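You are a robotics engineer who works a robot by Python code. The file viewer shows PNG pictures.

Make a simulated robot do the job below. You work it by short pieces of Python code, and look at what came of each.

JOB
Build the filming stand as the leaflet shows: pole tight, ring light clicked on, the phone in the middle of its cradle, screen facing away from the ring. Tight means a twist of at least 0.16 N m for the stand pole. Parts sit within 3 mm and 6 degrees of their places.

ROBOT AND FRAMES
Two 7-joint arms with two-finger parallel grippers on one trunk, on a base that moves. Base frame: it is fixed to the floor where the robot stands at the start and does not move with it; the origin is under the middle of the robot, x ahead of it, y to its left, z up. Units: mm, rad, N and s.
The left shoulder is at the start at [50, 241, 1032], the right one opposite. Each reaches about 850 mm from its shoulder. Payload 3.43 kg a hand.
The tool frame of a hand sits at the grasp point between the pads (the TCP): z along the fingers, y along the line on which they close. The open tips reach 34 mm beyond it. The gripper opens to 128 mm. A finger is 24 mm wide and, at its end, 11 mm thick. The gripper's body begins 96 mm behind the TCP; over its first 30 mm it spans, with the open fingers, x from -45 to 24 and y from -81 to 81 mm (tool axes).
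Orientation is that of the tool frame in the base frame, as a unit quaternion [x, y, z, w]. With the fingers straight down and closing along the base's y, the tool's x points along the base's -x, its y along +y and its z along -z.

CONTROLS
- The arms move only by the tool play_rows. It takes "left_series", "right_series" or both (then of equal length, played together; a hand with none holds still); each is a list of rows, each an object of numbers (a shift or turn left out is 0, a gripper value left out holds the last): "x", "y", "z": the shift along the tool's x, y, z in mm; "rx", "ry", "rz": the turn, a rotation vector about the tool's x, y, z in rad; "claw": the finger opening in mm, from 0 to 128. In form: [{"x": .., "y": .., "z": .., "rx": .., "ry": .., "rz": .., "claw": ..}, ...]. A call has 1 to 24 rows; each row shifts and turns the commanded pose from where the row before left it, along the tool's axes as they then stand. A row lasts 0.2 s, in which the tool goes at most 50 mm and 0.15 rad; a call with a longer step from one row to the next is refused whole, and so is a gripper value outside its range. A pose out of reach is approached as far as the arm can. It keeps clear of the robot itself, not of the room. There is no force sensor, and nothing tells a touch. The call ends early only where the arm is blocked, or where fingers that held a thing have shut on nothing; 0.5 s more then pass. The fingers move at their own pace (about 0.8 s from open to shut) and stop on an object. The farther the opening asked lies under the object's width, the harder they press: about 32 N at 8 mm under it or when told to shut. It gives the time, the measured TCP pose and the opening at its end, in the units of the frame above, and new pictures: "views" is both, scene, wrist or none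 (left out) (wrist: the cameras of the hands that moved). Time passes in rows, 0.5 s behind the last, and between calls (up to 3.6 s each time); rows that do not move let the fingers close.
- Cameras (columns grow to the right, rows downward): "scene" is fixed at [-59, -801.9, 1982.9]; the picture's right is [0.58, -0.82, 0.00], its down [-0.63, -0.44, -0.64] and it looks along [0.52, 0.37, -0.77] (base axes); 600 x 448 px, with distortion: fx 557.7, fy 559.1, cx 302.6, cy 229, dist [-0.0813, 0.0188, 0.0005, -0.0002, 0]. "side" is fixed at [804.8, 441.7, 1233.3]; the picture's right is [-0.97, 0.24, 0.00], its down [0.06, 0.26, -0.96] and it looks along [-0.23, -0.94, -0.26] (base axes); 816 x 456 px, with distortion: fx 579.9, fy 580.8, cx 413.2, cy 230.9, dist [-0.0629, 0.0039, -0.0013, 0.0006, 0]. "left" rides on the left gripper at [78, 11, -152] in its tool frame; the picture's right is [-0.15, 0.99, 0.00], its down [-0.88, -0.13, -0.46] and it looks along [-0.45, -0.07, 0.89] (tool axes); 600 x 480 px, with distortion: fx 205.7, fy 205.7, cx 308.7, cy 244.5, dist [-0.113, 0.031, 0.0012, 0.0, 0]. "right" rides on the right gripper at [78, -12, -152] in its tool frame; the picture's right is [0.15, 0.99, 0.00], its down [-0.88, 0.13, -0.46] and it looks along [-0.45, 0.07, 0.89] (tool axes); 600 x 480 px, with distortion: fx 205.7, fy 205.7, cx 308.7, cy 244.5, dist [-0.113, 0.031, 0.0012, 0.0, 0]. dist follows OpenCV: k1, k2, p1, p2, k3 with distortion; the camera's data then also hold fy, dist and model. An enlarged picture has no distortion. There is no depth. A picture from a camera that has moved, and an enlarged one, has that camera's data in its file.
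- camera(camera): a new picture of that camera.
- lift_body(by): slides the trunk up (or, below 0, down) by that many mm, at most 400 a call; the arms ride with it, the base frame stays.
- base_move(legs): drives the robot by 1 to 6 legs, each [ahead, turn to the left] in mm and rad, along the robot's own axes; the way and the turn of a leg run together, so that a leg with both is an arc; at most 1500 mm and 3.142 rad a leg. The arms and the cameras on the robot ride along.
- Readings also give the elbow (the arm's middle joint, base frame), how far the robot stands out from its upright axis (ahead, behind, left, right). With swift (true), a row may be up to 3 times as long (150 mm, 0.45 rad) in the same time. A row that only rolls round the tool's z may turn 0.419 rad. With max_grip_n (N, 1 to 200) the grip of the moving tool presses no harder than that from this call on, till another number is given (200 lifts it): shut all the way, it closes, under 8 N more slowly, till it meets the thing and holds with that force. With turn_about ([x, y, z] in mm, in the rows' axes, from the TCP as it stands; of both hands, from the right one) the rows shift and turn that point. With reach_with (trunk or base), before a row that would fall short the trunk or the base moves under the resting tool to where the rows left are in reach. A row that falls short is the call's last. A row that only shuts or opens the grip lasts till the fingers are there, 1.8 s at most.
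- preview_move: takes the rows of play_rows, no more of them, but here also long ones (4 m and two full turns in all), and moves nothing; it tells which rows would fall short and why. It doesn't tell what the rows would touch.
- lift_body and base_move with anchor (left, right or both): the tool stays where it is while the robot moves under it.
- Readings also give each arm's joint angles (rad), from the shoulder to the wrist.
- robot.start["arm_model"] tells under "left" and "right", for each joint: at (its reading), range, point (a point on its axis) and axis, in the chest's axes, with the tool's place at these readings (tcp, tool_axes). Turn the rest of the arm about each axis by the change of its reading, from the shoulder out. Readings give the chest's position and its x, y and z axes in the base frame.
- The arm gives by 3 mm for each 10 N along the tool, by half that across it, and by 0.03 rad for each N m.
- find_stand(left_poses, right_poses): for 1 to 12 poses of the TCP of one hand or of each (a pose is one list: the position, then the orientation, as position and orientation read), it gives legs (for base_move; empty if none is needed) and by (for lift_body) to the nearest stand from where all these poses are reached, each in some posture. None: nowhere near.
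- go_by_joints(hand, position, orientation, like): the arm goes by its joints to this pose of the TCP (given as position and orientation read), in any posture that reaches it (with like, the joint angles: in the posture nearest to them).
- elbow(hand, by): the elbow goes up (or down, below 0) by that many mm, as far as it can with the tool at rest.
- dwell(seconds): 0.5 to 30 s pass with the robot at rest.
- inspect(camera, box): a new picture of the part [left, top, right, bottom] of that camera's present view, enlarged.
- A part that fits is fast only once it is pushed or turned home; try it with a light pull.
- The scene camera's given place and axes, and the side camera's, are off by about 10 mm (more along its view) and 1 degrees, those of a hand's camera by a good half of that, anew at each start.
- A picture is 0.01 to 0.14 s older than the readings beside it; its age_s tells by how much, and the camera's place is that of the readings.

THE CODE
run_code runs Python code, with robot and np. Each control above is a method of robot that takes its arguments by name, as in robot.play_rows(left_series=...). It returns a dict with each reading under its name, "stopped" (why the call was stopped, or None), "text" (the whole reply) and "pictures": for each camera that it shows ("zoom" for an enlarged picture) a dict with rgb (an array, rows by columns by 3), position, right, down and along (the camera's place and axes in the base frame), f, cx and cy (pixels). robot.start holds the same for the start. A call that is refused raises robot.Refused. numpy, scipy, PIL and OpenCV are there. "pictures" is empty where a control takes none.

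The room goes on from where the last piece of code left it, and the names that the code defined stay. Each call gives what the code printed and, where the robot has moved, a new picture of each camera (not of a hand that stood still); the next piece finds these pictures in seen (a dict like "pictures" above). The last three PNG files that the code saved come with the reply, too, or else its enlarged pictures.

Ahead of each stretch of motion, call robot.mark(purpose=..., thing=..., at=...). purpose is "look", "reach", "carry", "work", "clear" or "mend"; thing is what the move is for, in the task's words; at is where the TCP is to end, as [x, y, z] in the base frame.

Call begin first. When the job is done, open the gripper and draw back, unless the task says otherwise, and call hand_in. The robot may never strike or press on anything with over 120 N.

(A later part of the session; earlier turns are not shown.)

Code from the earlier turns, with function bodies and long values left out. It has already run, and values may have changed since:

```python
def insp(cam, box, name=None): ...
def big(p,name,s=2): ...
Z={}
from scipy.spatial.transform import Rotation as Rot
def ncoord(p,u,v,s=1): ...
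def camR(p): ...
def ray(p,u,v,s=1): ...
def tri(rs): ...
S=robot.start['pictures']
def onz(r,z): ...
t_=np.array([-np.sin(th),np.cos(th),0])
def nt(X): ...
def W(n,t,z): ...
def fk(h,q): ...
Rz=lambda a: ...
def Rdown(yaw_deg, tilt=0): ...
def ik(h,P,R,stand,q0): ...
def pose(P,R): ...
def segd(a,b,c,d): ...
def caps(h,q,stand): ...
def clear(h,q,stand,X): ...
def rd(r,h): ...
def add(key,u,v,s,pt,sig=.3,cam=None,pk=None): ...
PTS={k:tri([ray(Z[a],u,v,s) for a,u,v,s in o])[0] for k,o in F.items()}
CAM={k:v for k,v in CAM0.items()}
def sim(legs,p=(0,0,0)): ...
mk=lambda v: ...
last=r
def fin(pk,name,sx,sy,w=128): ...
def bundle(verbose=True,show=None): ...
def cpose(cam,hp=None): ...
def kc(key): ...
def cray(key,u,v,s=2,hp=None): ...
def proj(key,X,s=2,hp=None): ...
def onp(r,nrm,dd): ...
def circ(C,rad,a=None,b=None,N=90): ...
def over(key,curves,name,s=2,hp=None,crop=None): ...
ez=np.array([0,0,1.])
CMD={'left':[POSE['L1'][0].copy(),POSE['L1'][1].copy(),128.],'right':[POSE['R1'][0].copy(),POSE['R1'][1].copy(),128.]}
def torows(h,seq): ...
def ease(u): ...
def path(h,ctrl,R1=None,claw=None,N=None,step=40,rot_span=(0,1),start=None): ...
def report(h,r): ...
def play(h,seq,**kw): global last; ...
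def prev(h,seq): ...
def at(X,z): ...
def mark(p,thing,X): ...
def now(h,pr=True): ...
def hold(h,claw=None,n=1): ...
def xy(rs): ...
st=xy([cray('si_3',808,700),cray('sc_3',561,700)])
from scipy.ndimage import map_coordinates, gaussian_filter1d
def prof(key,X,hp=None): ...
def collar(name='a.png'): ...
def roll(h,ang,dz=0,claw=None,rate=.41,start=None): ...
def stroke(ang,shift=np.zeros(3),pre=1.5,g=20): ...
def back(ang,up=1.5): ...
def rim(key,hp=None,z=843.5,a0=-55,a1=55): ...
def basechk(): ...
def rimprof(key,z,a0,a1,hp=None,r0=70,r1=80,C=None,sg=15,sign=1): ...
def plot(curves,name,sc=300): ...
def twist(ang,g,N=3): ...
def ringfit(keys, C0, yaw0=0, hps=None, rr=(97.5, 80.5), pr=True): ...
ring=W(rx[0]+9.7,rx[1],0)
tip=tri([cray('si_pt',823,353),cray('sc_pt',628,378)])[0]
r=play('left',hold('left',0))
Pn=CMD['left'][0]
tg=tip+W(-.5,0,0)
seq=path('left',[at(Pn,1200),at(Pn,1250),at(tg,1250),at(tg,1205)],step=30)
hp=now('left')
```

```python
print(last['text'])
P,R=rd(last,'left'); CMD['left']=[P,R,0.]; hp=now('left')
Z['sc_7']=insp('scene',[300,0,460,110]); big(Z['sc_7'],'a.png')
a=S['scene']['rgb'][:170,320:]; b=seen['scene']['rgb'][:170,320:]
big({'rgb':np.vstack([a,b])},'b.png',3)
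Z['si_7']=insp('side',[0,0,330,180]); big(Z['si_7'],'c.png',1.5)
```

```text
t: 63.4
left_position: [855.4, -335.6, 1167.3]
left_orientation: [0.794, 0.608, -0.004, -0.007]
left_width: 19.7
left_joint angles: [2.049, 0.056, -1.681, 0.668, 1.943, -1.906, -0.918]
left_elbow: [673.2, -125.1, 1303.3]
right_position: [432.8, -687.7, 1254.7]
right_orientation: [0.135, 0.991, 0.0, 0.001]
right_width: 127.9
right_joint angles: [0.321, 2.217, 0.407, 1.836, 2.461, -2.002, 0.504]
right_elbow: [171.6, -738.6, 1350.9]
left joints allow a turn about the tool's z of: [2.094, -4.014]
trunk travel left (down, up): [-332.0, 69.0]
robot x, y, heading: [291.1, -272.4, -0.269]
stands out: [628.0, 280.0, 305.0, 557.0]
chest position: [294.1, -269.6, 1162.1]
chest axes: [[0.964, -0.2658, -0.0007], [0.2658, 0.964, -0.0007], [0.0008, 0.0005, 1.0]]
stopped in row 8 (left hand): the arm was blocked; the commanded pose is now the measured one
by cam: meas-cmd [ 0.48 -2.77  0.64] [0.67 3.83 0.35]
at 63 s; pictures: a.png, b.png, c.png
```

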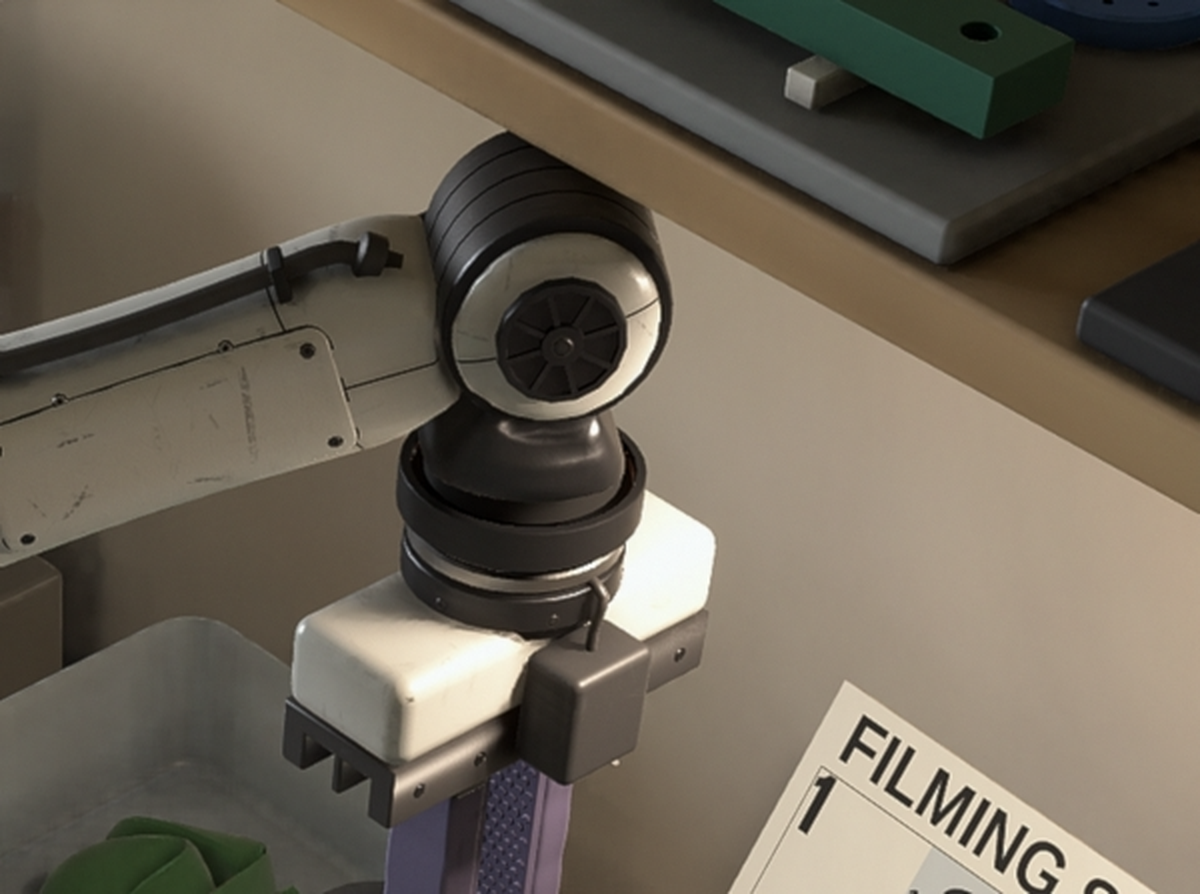

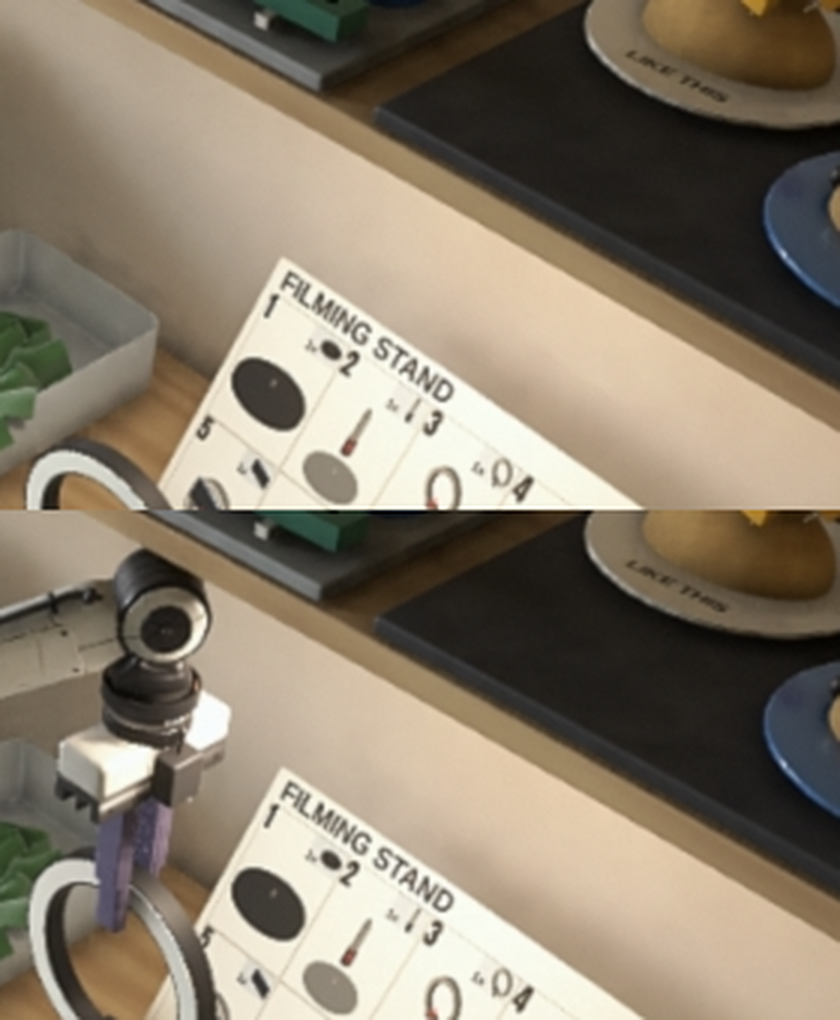

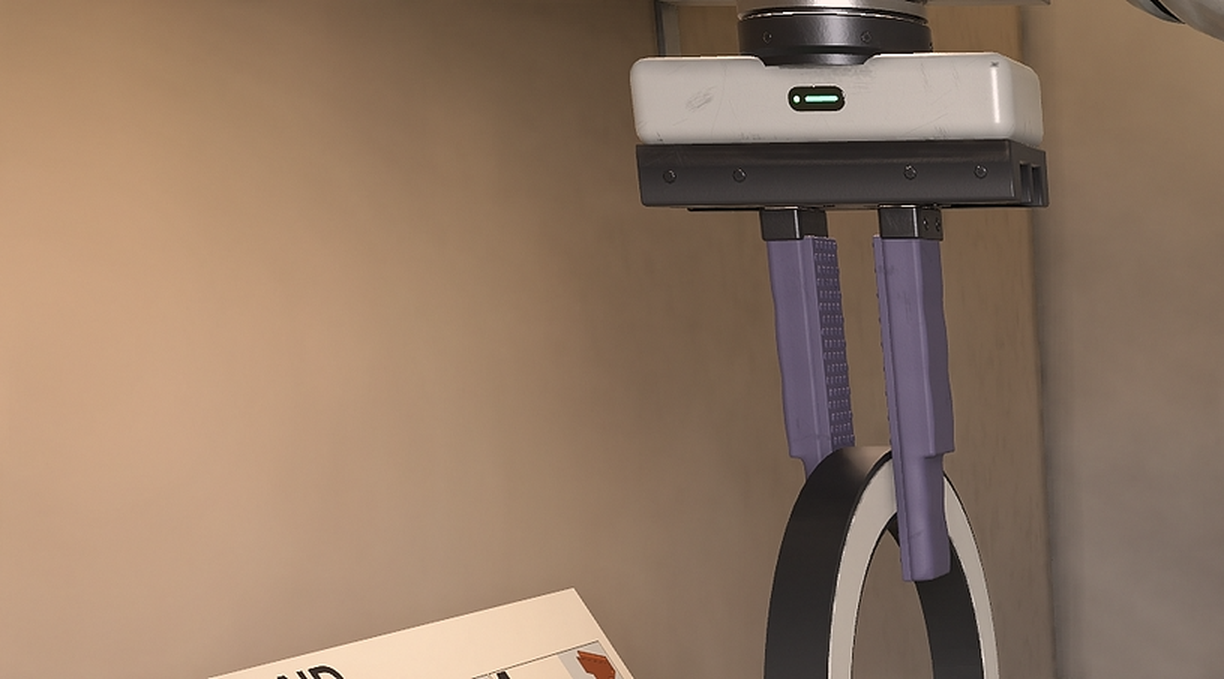

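```python
for z in(1435,1445,1455): print([nt(onz(cray('sc_7',u,v),z)) for u,v in[(278,0),(653,209),(1199,513)]])
P,R=rd(last,'left'); Rm=Rot.from_matrix(np.array([R,hp[1]])).mean().as_matrix(); CMD['left']=[(P+hp[0])/2,Rm,0.]
Rring=Rdown(-90)@Rot.from_rotvec([.0004,-.0049,-.0026]).as_matrix()
seq=path('left',[W(870,-100,1135),W(790,-100,1140),W(785,-150,1225),W(770.3,-235,1222),at(tip+W(.5,0,0),1202)],Rring,step=25)
print(np.array([nt(s[0]) for s in seq])); prev('left',seq)
stand=(*nt(np.array(last['chest position']))[:2],-0.269,1162); q=np.array(last['left_joint angles'])
for p,r_,_ in seq[::3]+[seq[-1]]:
    q,e,pts=ik('left',p,r_,stand,q); print(q,round(e,1),nt(pts[3]),nt(pts[5]))
```

```text
[array([ 920.17,   11.42, 1435.  ]), array([ 920.59, -133.79, 1435.  ]), array([ 921.22, -315.2 , 1435.  ])]
[array([ 906.47,   -2.98, 1445.  ]), array([ 906.89, -145.59, 1445.  ]), array([ 907.5 , -323.76, 1445.  ])]
[array([ 892.77,  -17.39, 1455.  ]), array([ 893.18, -157.4 , 1455.  ]), array([ 893.78, -332.31, 1455.  ])]
[[ 903.45 -100.81 1161.19]
 [ 888.63 -101.06 1155.21]
 [ 869.84 -102.69 1151.98]
 [ 848.8  -107.18 1153.6 ]
 [ 828.42 -115.93 1160.83]
 [ 811.26 -129.18 1172.07]
 [ 798.12 -146.07 1184.59]
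 [ 788.51 -165.4  1196.08]
 [ 781.64 -185.92 1204.96]
 [ 776.8  -206.33 1210.24]
 [ 773.48 -225.15 1211.44]
 [ 771.45 -240.7  1208.53]
 [ 770.8  -250.71 1202.  ]]
every row is in reach
[ 2.05  0.12 -1.67  0.81  1.95 -1.88 -0.84] 0.0 [ 682.     73.72 1302.5 ] [ 907.11 -101.63 1397.16]
[ 2.06  0.27 -1.61  1.19  1.99 -1.84 -0.6 ] 0.0 [ 674.07  119.86 1305.07] [ 851.64 -107.53 1389.59]
[ 2.12  0.22 -1.53  1.28  2.07 -1.87 -0.42] 0.0 [ 666.02  105.49 1324.19] [ 799.91 -145.83 1420.58]
[ 2.18  0.04 -1.49  1.13  2.1  -1.9  -0.37] 0.0 [ 659.92   49.88 1339.93] [ 777.57 -205.53 1446.24]
[ 2.17 -0.09 -1.5   1.02  2.1  -1.88 -0.35] 0.0 [ 657.42    9.99 1337.21] [ 770.89 -249.52 1438.  ]
[ 2.17 -0.09 -1.5   1.02  2.1  -1.88 -0.35] 0.0 [ 657.42    9.99 1337.21] [ 770.89 -249.52 1438.  ]
at 63 s; pictures: scene, side
```

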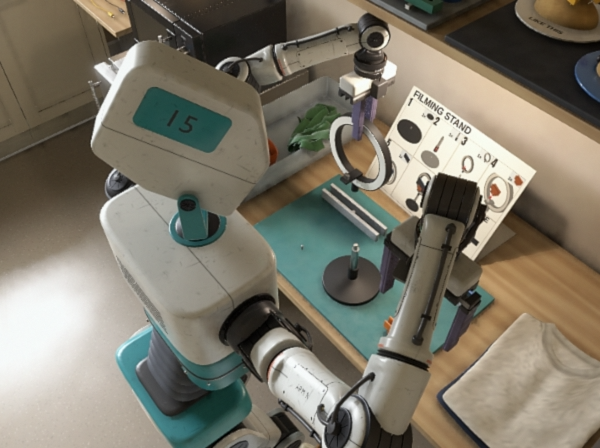

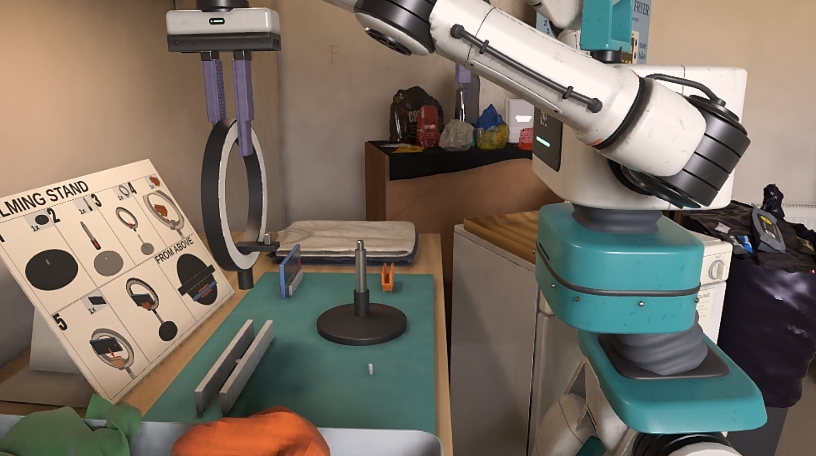

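```python
mark('carry','ring light',seq[-1][0])
play('left',seq); hp=now('left')
Z['si_6']=insp('side',[330,205,400,260]); big(Z['si_6'],'a.png')
Z['sc_6']=insp('scene',[322,208,392,262]); big(Z['sc_6'],'b.png')
Z['l6']=insp('left',[240,150,390,330]); big(Z['l6'],'c.png')
```

```text
left t 66.5 cmd [ 770.8  -250.71 1202.  ] meas-cmd [-1.26 -0.31 -0.9 ] rot mrad [-6.39  2.84 -1.68] w 19.7 q [2.197, -0.084, -1.531, 1.03, 2.126, -1.855, -0.354] stopped None
["left joints allow a turn about the tool's z of: [2.618, -3.665]"]
by cam: meas-cmd [-2.06  0.23 -0.37] [-5.53  1.22 -1.57]
at 66 s; pictures: scene, left, side, a.png, b.png, c.png
```

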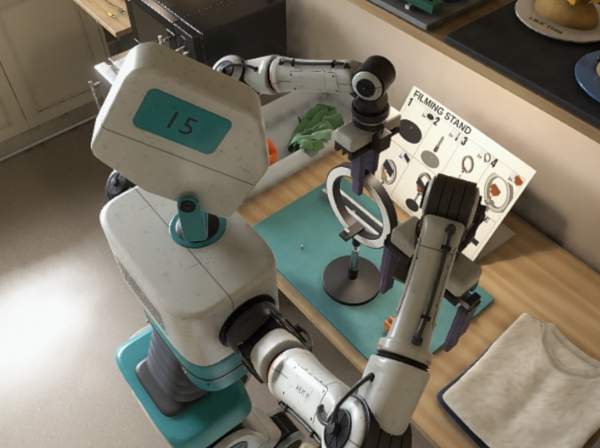

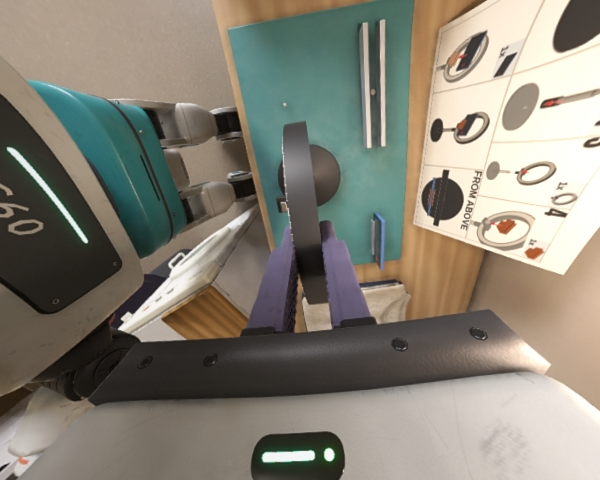

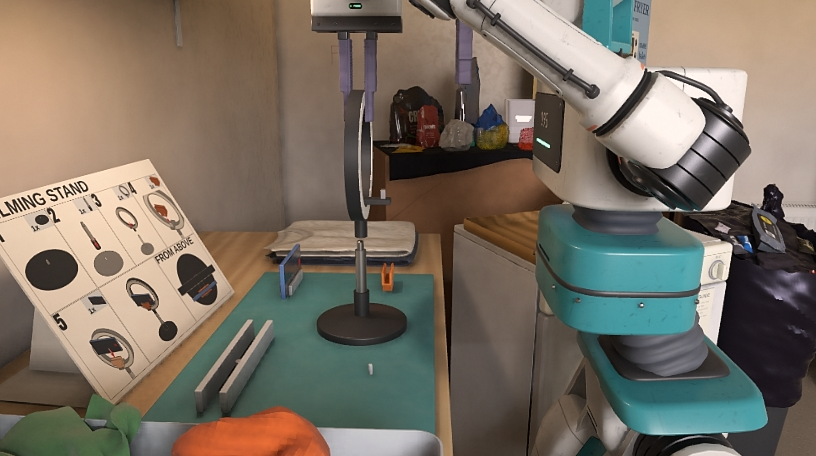

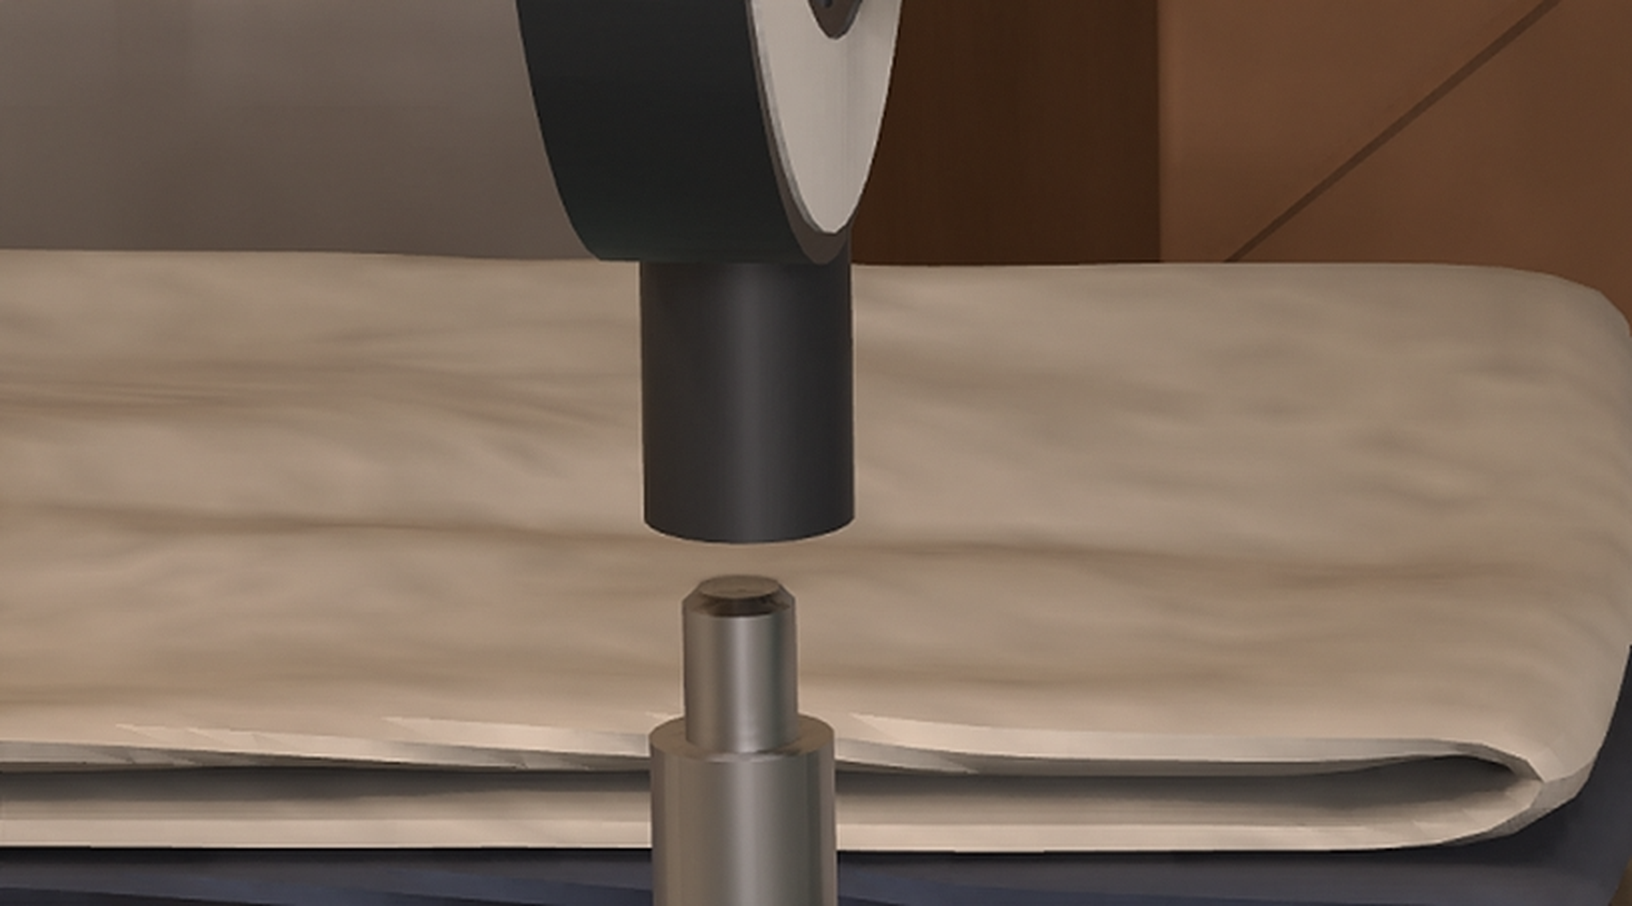

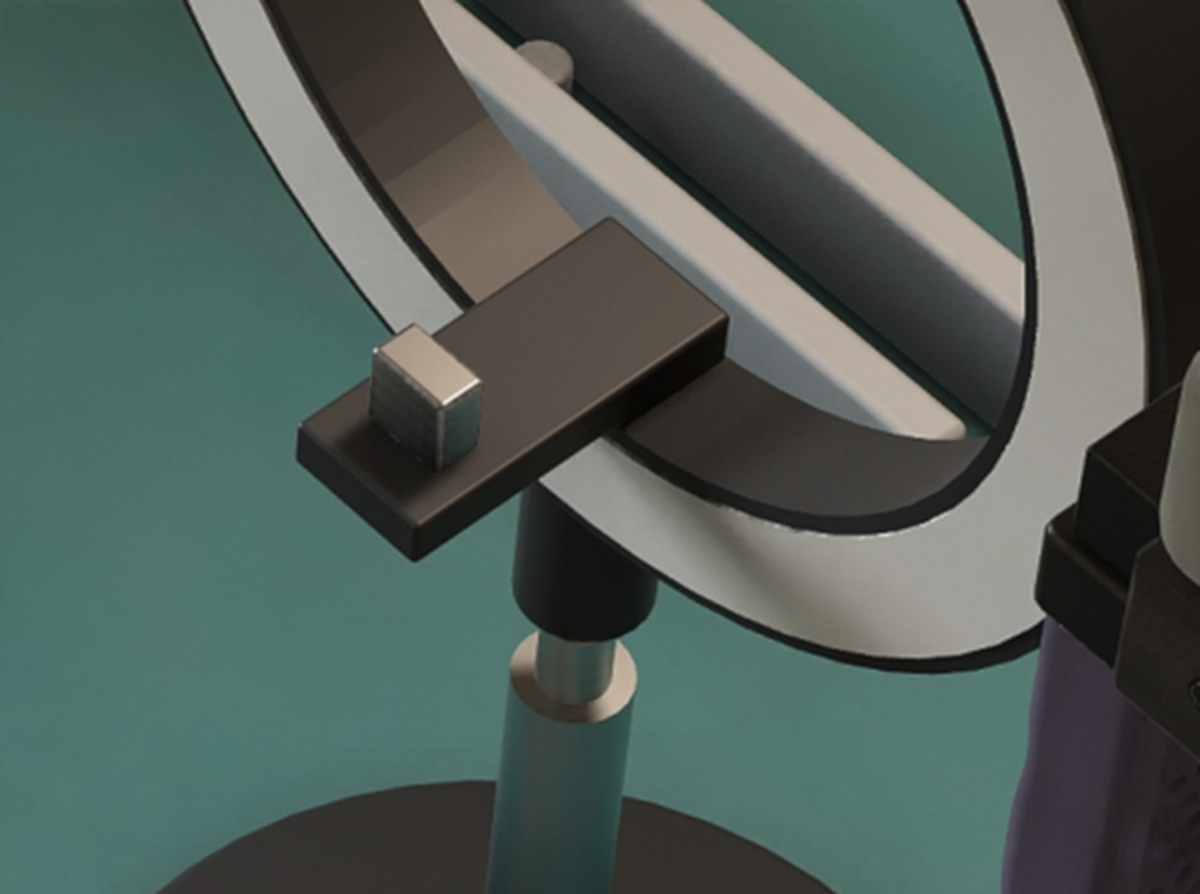

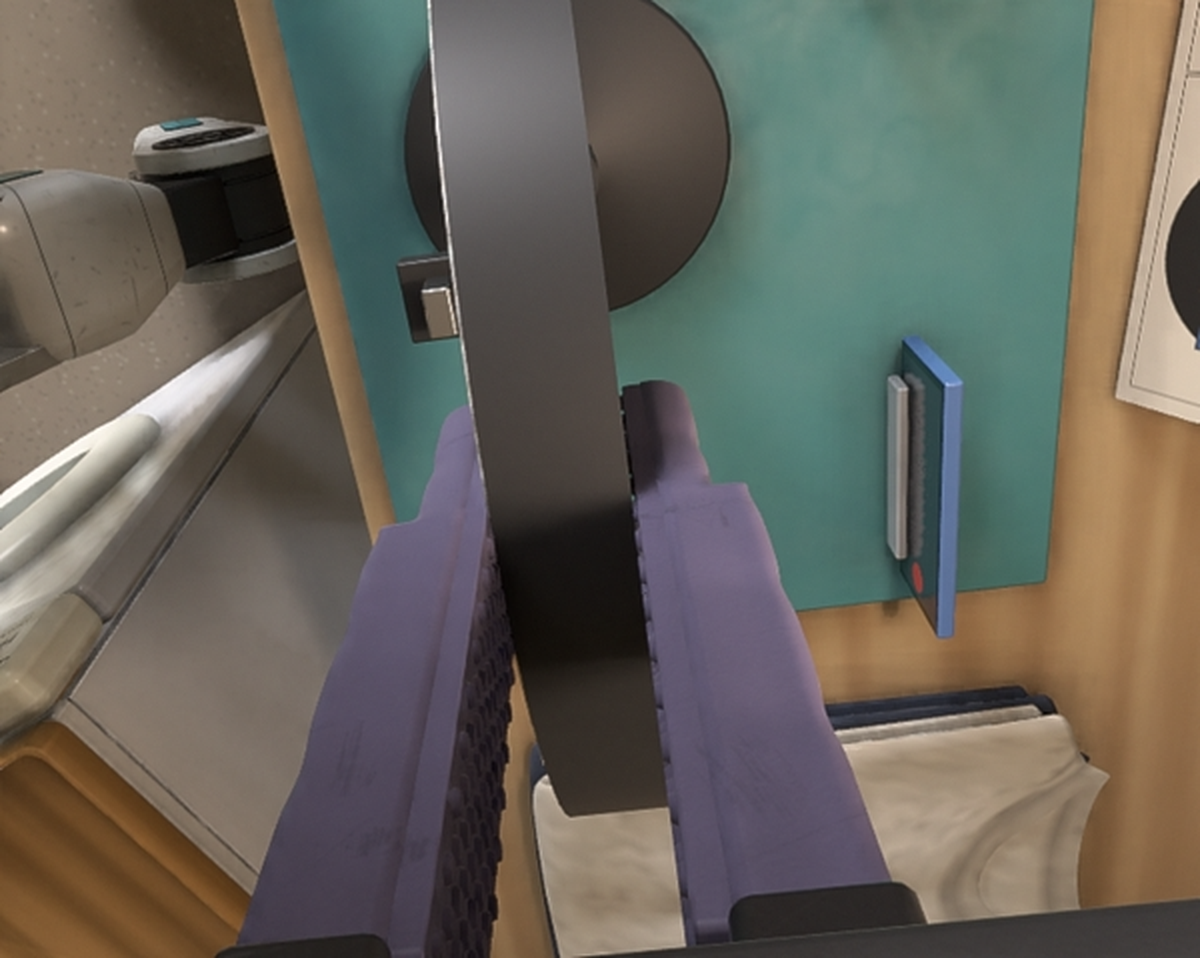

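```python
so=tri([cray('si_6',749.5,518),cray('sc_6',584.5,584)]); print(nt(so[0]),so[1],nt(xy([cray('si_6',749.5,518),cray('sc_6',584.5,584)])))
sh=tri([cray('si_6',742.5,735),cray('sc_6',573,674)]); print(nt(sh[0]),sh[1])
Z['sc_r2']=insp('scene',[315,150,405,255]); Z['si_r2']=insp('side',[330,80,400,245])
rx2=ringfit(['sc_r2','si_r2'],so[0]+W(-10,0,128))
cs=[circ(so[0],10.25),circ(so[0]+25*ez,10.25),circ(sh[0],9)]
Z['sc_6b']=insp('scene',[340,230,372,256]); over('sc_6b',cs,'a.png'); over('si_6',cs,'b.png',crop=(500,200,1000,850))
```

```text
[ 769.36 -251.53  985.67] [0.14, 0.14] [ 769.26 -251.73    0.  ]
[ 770.25 -250.7   963.93] [0.01, 0.01]
ring front face centre, yaw, lean (mrad), radii [ 758.42 -251.37 1113.33    3.45   -2.17   97.11   78.53] 392 0.3
at 66 s; pictures: a.png, b.png
```

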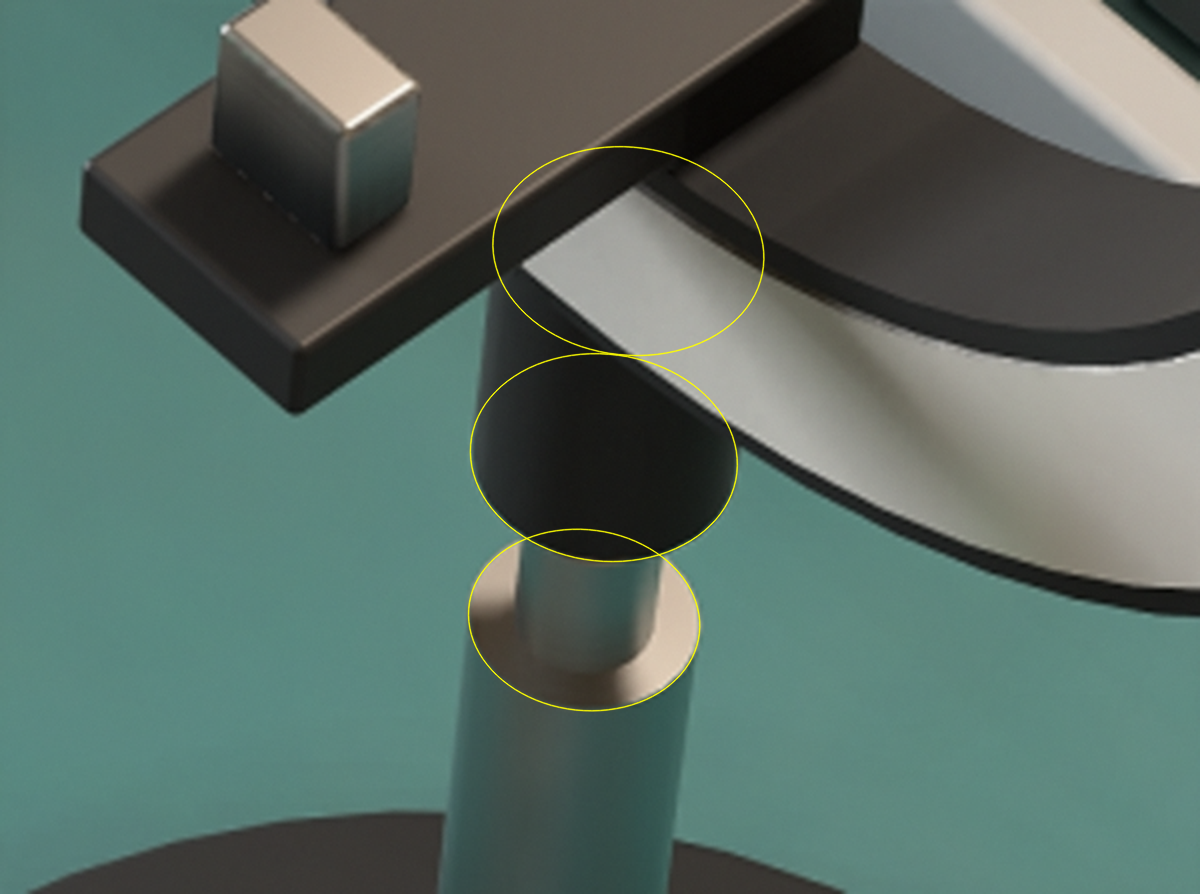

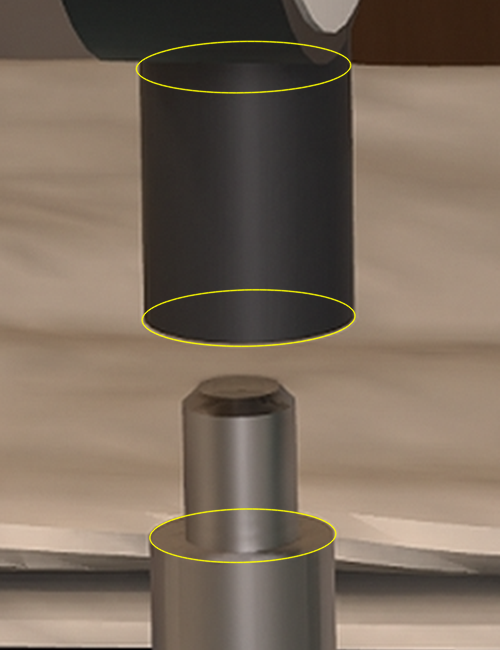

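```python
P,R,_=CMD['left']; dR=Rot.from_rotvec(t_*.004).as_matrix(); P1=so[0]+dR@(P-so[0])+W(1,1,0); R1=dR@R
seq=path('left',[P1-3*ez],R1,N=2); seq+=path('left',[P1-22*ez],N=5,start=[P1-3*ez,R1,0])
mark('carry','ring light',seq[-1][0]); play('left',seq); now('left')
def sock(name='a.png'):
    Z['si_8']=insp('side',[340,195,400,265]); big(Z['si_8'],name,1.5)
sock()
```

```text
left t 68.1 cmd [ 772.66 -249.71 1179.99] meas-cmd [-0.73  0.17  1.21] rot mrad [-4.41  4.89 -1.69] w 19.7 q [2.175, -0.068, -1.566, 1.08, 2.131, -1.81, -0.346] stopped None
["left joints allow a turn about the tool's z of: [2.618, -3.665]"]
by cam: meas-cmd [ 0.64 -0.57  0.58] [-1.87  6.83 -2.46]
at 68 s; pictures: scene, left, side, a.png
```

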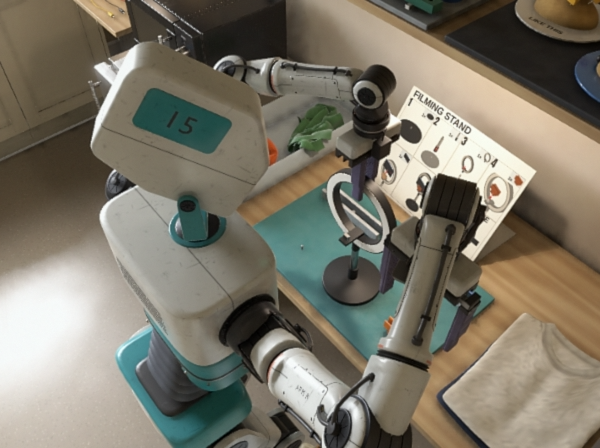

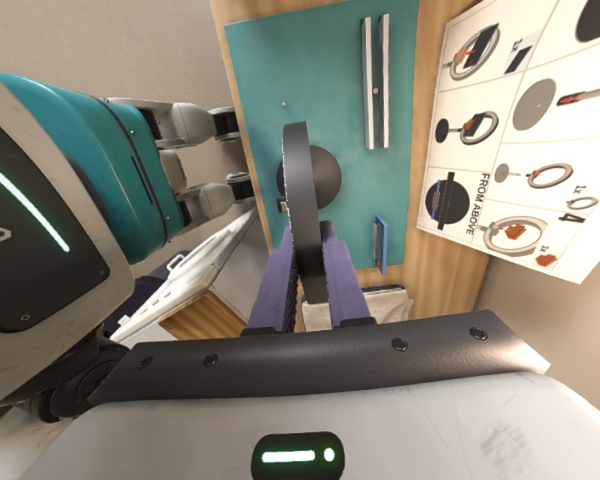

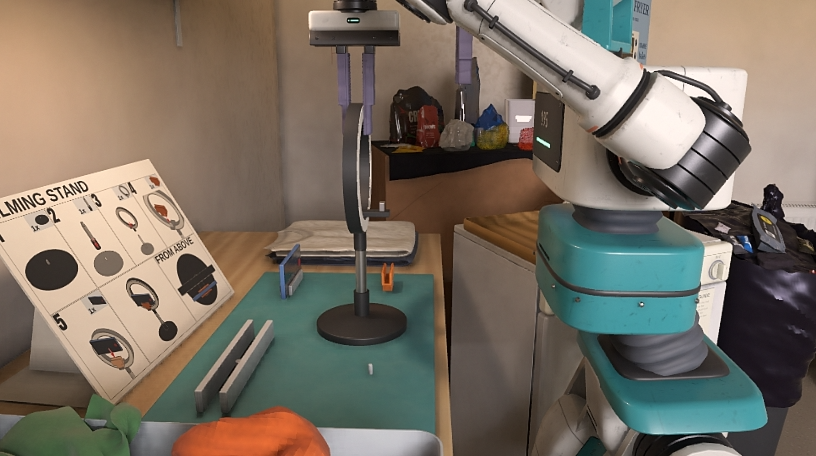

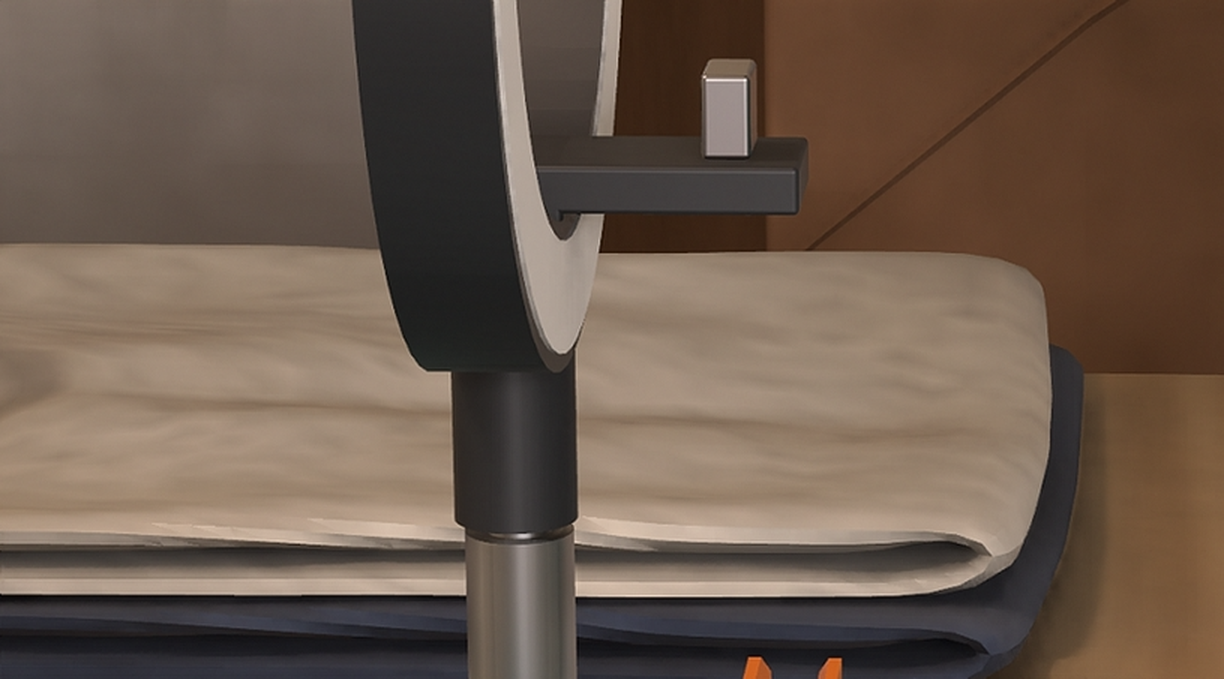

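```python
def sockz(name='a.png'):
    Z['si_9']=insp('side',[348,238,374,262]); big(Z['si_9'],name,1)
    v=CAM['side'][0]-tip; v[2]=0; v/=np.linalg.norm(v); w=np.cross(ez,v); zs=np.arange(958,975,.05)
    g=np.mean([prof('si_9',at(tip,0)+10.2*(np.cos(a)*v+np.sin(a)*w)+zs[:,None]*ez).mean(1) for a in np.linspace(-.5,.5,15)],0)
    d=gaussian_filter1d(g,4,order=1); z=zs[d.argmin()]; print('edge z',round(z,2)); return z
sockz('b.png')
P=CMD['left'][0]+W(-.7,0,-7)
mark('work','ring light',P); play('left',path('left',[P],N=4)); now('left'); sockz('c.png'); sock()
```

```text
edge z 964.45
left t 69.2 cmd [ 771.96 -249.71 1172.99] meas-cmd [-0.8   0.69  5.71] rot mrad [-7.96 -0.36 -4.47] w 19.7 q [2.169, -0.056, -1.562, 1.103, 2.126, -1.799, -0.333] stopped None
["left joints allow a turn about the tool's z of: [2.618, -3.665]"]
by cam: meas-cmd [-1.2  -1.87  6.4 ] [-5.3   1.04 -2.82]
edge z 964.2
at 69 s; pictures: scene, side, b.png, c.png, a.png
```

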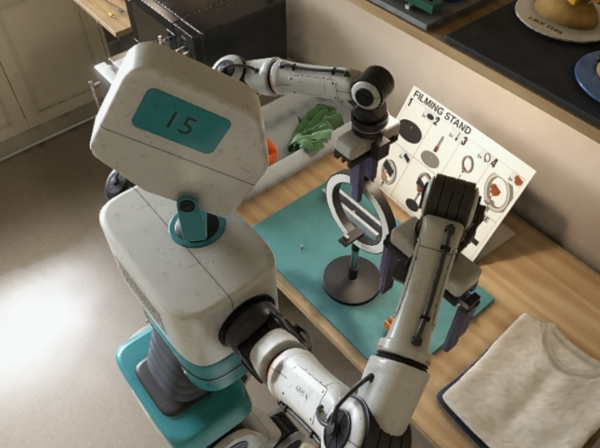

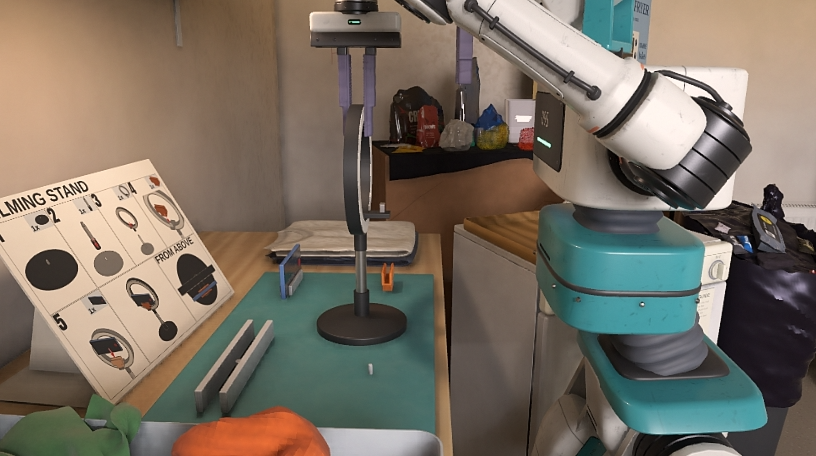

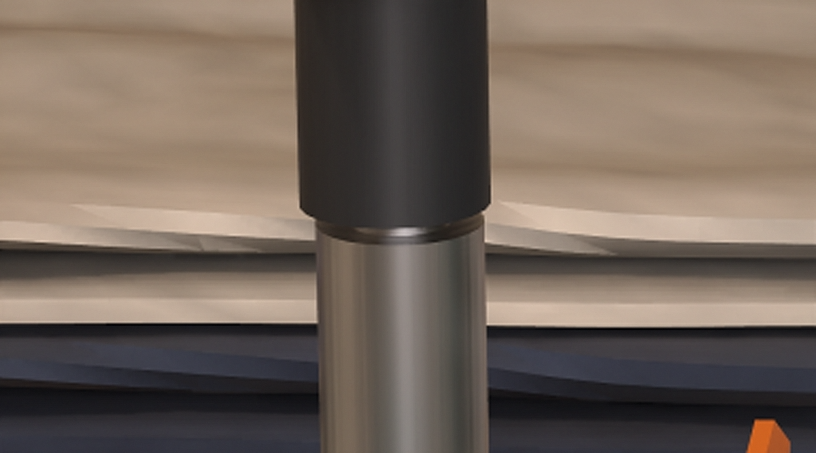

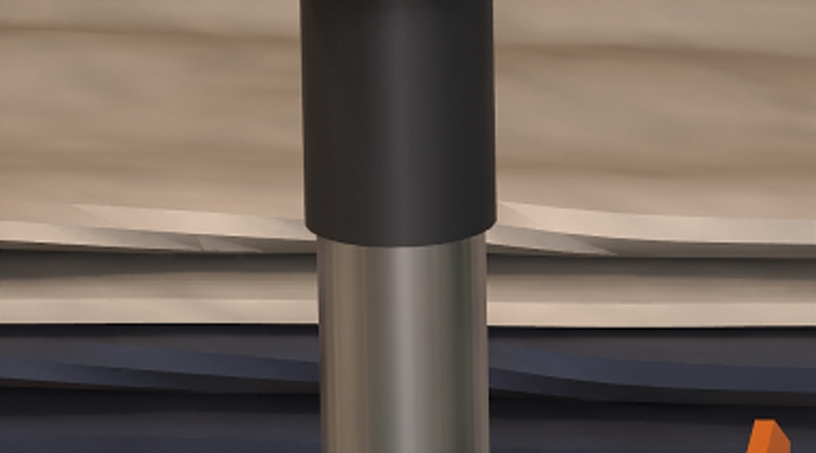

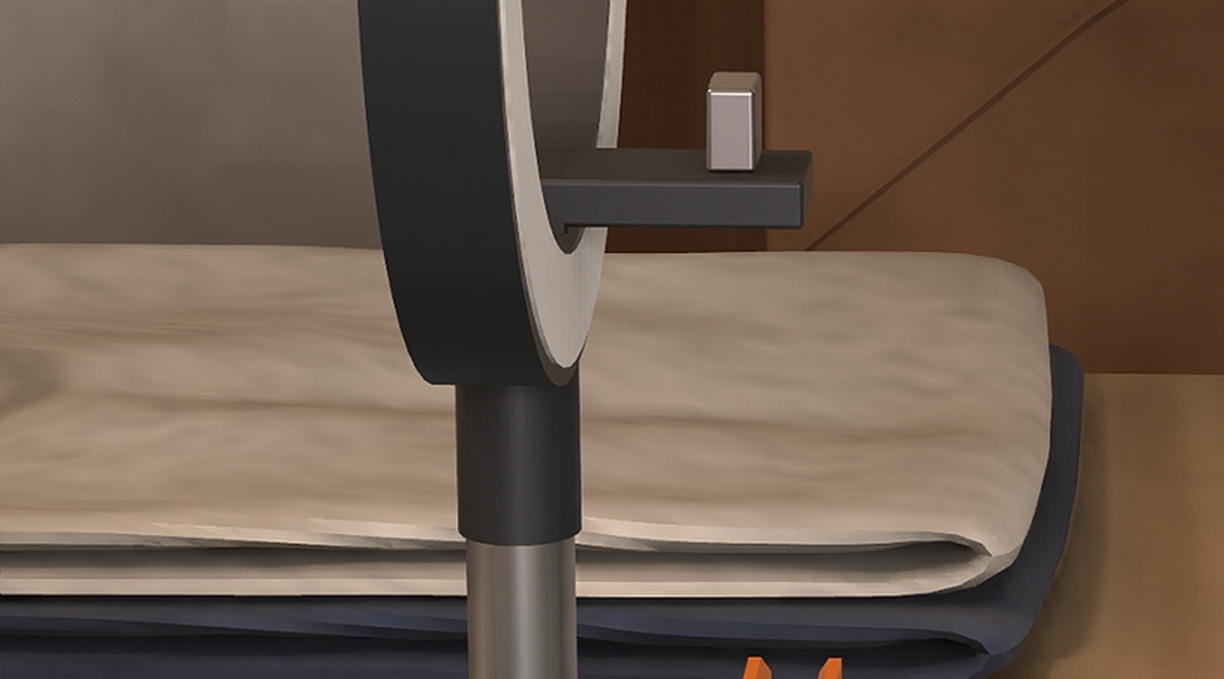

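```python
P=at(CMD['left'][0],1181.6)
mark('work','ring light',P); play('left',path('left',[P],N=3)); now('left'); sockz('c.png'); collar()
```

```text
left t 70.0 cmd [ 771.96 -249.71 1181.6 ] meas-cmd [ 0.34  0.69 -2.9 ] rot mrad [-3.56  0.5   1.12] w 19.7 q [2.168, -0.059, -1.559, 1.096, 2.126, -1.805, -0.337] stopped None
["left joints allow a turn about the tool's z of: [2.618, -3.665]"]
by cam: meas-cmd [-1.24 -1.14 -1.92] [-1.87  1.69 -3.25]
edge z 964.25
collar bottom z 854.2
at 70 s; pictures: scene, side, c.png, a.png
```

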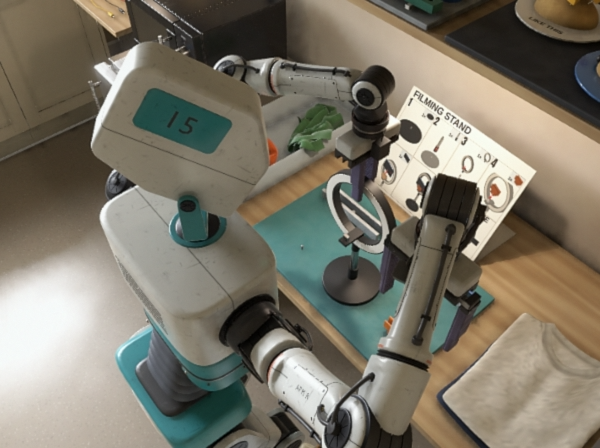

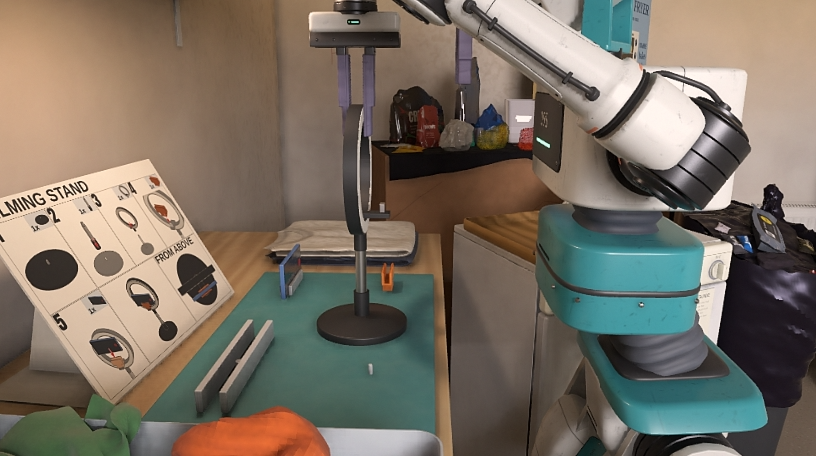

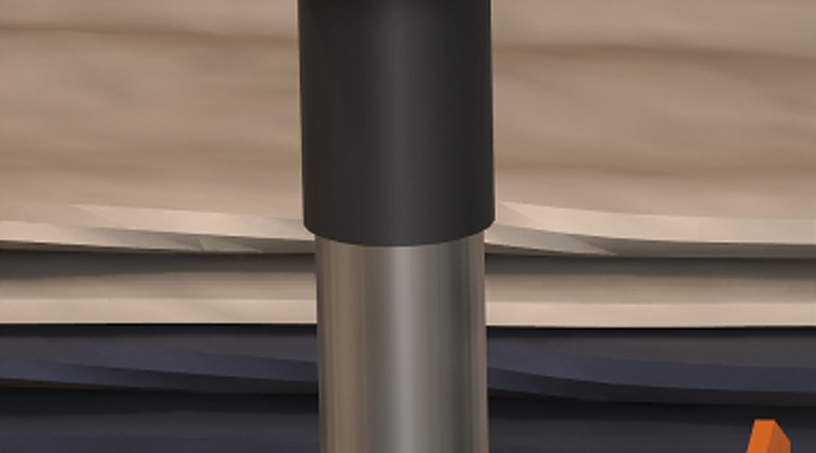

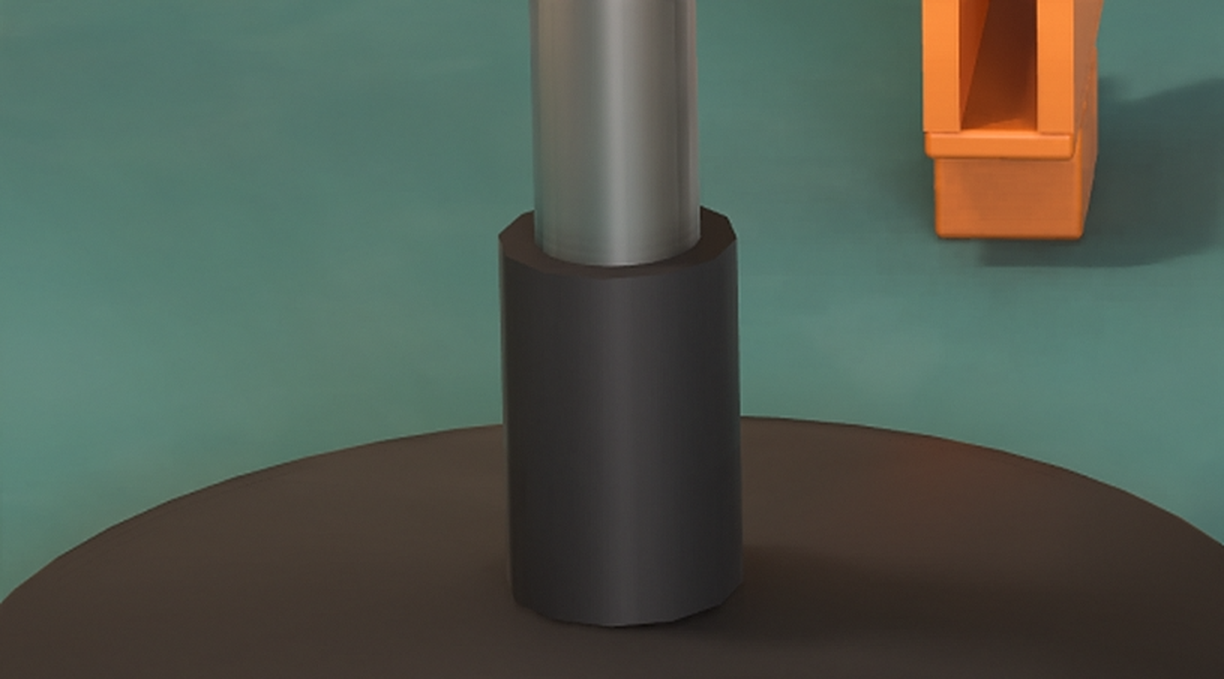

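```python
crc=np.mean([PTS[k] for k in('cr_near_L','cr_far_L','cr_near_R','cr_far_R')],0); phc=(PTS['ph_L']+PTS['ph_R'])/2; print(nt(crc),nt(phc))
for nm,u,v,t in [('top outer far',1046,214,-400.3),('top outer near',1168,214,-400.3),('slot far',1078,343,-400.3),('slot near',1139,343,-400.3),('floor bot',1108,366,-400.3),('foot bot L',1059,431,-414),('foot bot R',1175,431,-414)]:
    print(nm,onp(cray('si_3',u,v),t_,t))
Pn=CMD['left'][0]
seqL=path('left',[W(772,-110,1190),W(760,-50,1190),W(620,-50,1170)],step=45); print(np.array([nt(s[0]) for s in seqL]))
prev('left',seqL); q=np.array(last['left_joint angles'])
for p,r_,_ in seqL[::2]+[seqL[-1]]:
    q,e,pts=ik('left',p,r_,stand,q); print(q,round(e,1),nt(pts[3]))
Rc=Rdown(0,25); G=at(crc,860)-17*Rc[:,2]; T=W(734.3,-250.7,1054.5)-17*Rc[:,2]
test=[(G+70*ez,Rc,None),(G,Rc,None),(G+60*ez,Rc,None),(W(690,-400,1090),Rc,None),(T+25*ez,Rc,None),(T,Rc,None),(T-50*Rc[:,2],Rc,None),(W(700,-430,1120),Rdown(20,10),None),(at(phc,990),Rdown(90),None),(at(phc,905),Rdown(90),None),(at(phc,960),Rdown(90),None),(W(715,-440,1160),Rdown(90),None),(W(734,-250,1180),Rdown(90),None),(W(734,-250,1120),Rdown(90),None)]
prev('right',test)
```

```text
[ 740.96 -430.45  873.87] [ 930.31 -429.95  899.23]
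top outer far [ 750.41 -400.3   873.72]
top outer near [ 731.2  -400.3   874.01]
slot far [ 745.56 -400.3   852.3 ]
slot near [ 735.91 -400.3   852.46]
floor bot [ 740.85 -400.3   848.52]
foot bot L [ 749.93 -414.    832.24]
foot bot R [ 731.27 -414.    832.55]
[[ 771.85 -227.92 1182.88]
 [ 771.04 -197.5  1184.51]
 [ 768.11 -161.   1186.09]
 [ 759.69 -121.6  1186.91]
 [ 739.51  -85.6  1185.69]
 [ 706.64  -63.07 1181.92]
 [ 671.62  -53.59 1177.26]
 [ 641.6   -50.53 1173.07]
 [ 620.    -50.   1170.  ]]
every row is in reach
[ 2.17  0.01 -1.56  1.17  2.13 -1.81 -0.33] 0.0 [ 661.37   40.22 1337.13]
[ 2.18  0.22 -1.55  1.37  2.14 -1.82 -0.33] 0.0 [ 657.62  106.03 1336.83]
[ 2.19  0.48 -1.53  1.63  2.17 -1.84 -0.31] 0.0 [ 636.14  181.83 1329.  ]
[ 2.22  0.64 -1.45  1.92  2.26 -1.83 -0.16] 0.0 [ 611.06  227.25 1321.72]
[ 2.25  0.69 -1.38  2.08  2.36 -1.8  -0.02] 0.0 [ 599.94  239.21 1322.52]
[ 2.25  0.69 -1.38  2.08  2.36 -1.8  -0.02] 0.0 [ 599.94  239.22 1322.52]
right hand would fall short: row 4, 5, 6, 7, 9, 10, 11, 13, 14 (row 4: joint 4 at its end (1 is at the shoulder); short by 133.0 mm and 0.0 rad; no clear posture reaches the last pose from here; it does with the base 100.0 mm ahead and 0.0 to the left; it does with the tool turned by [-0.14, -0.506, 0.0] rad about the base axes; with reach_with the robot looks for a place from which the rows are in reach)
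at 70 s; pictures: scene, side
```

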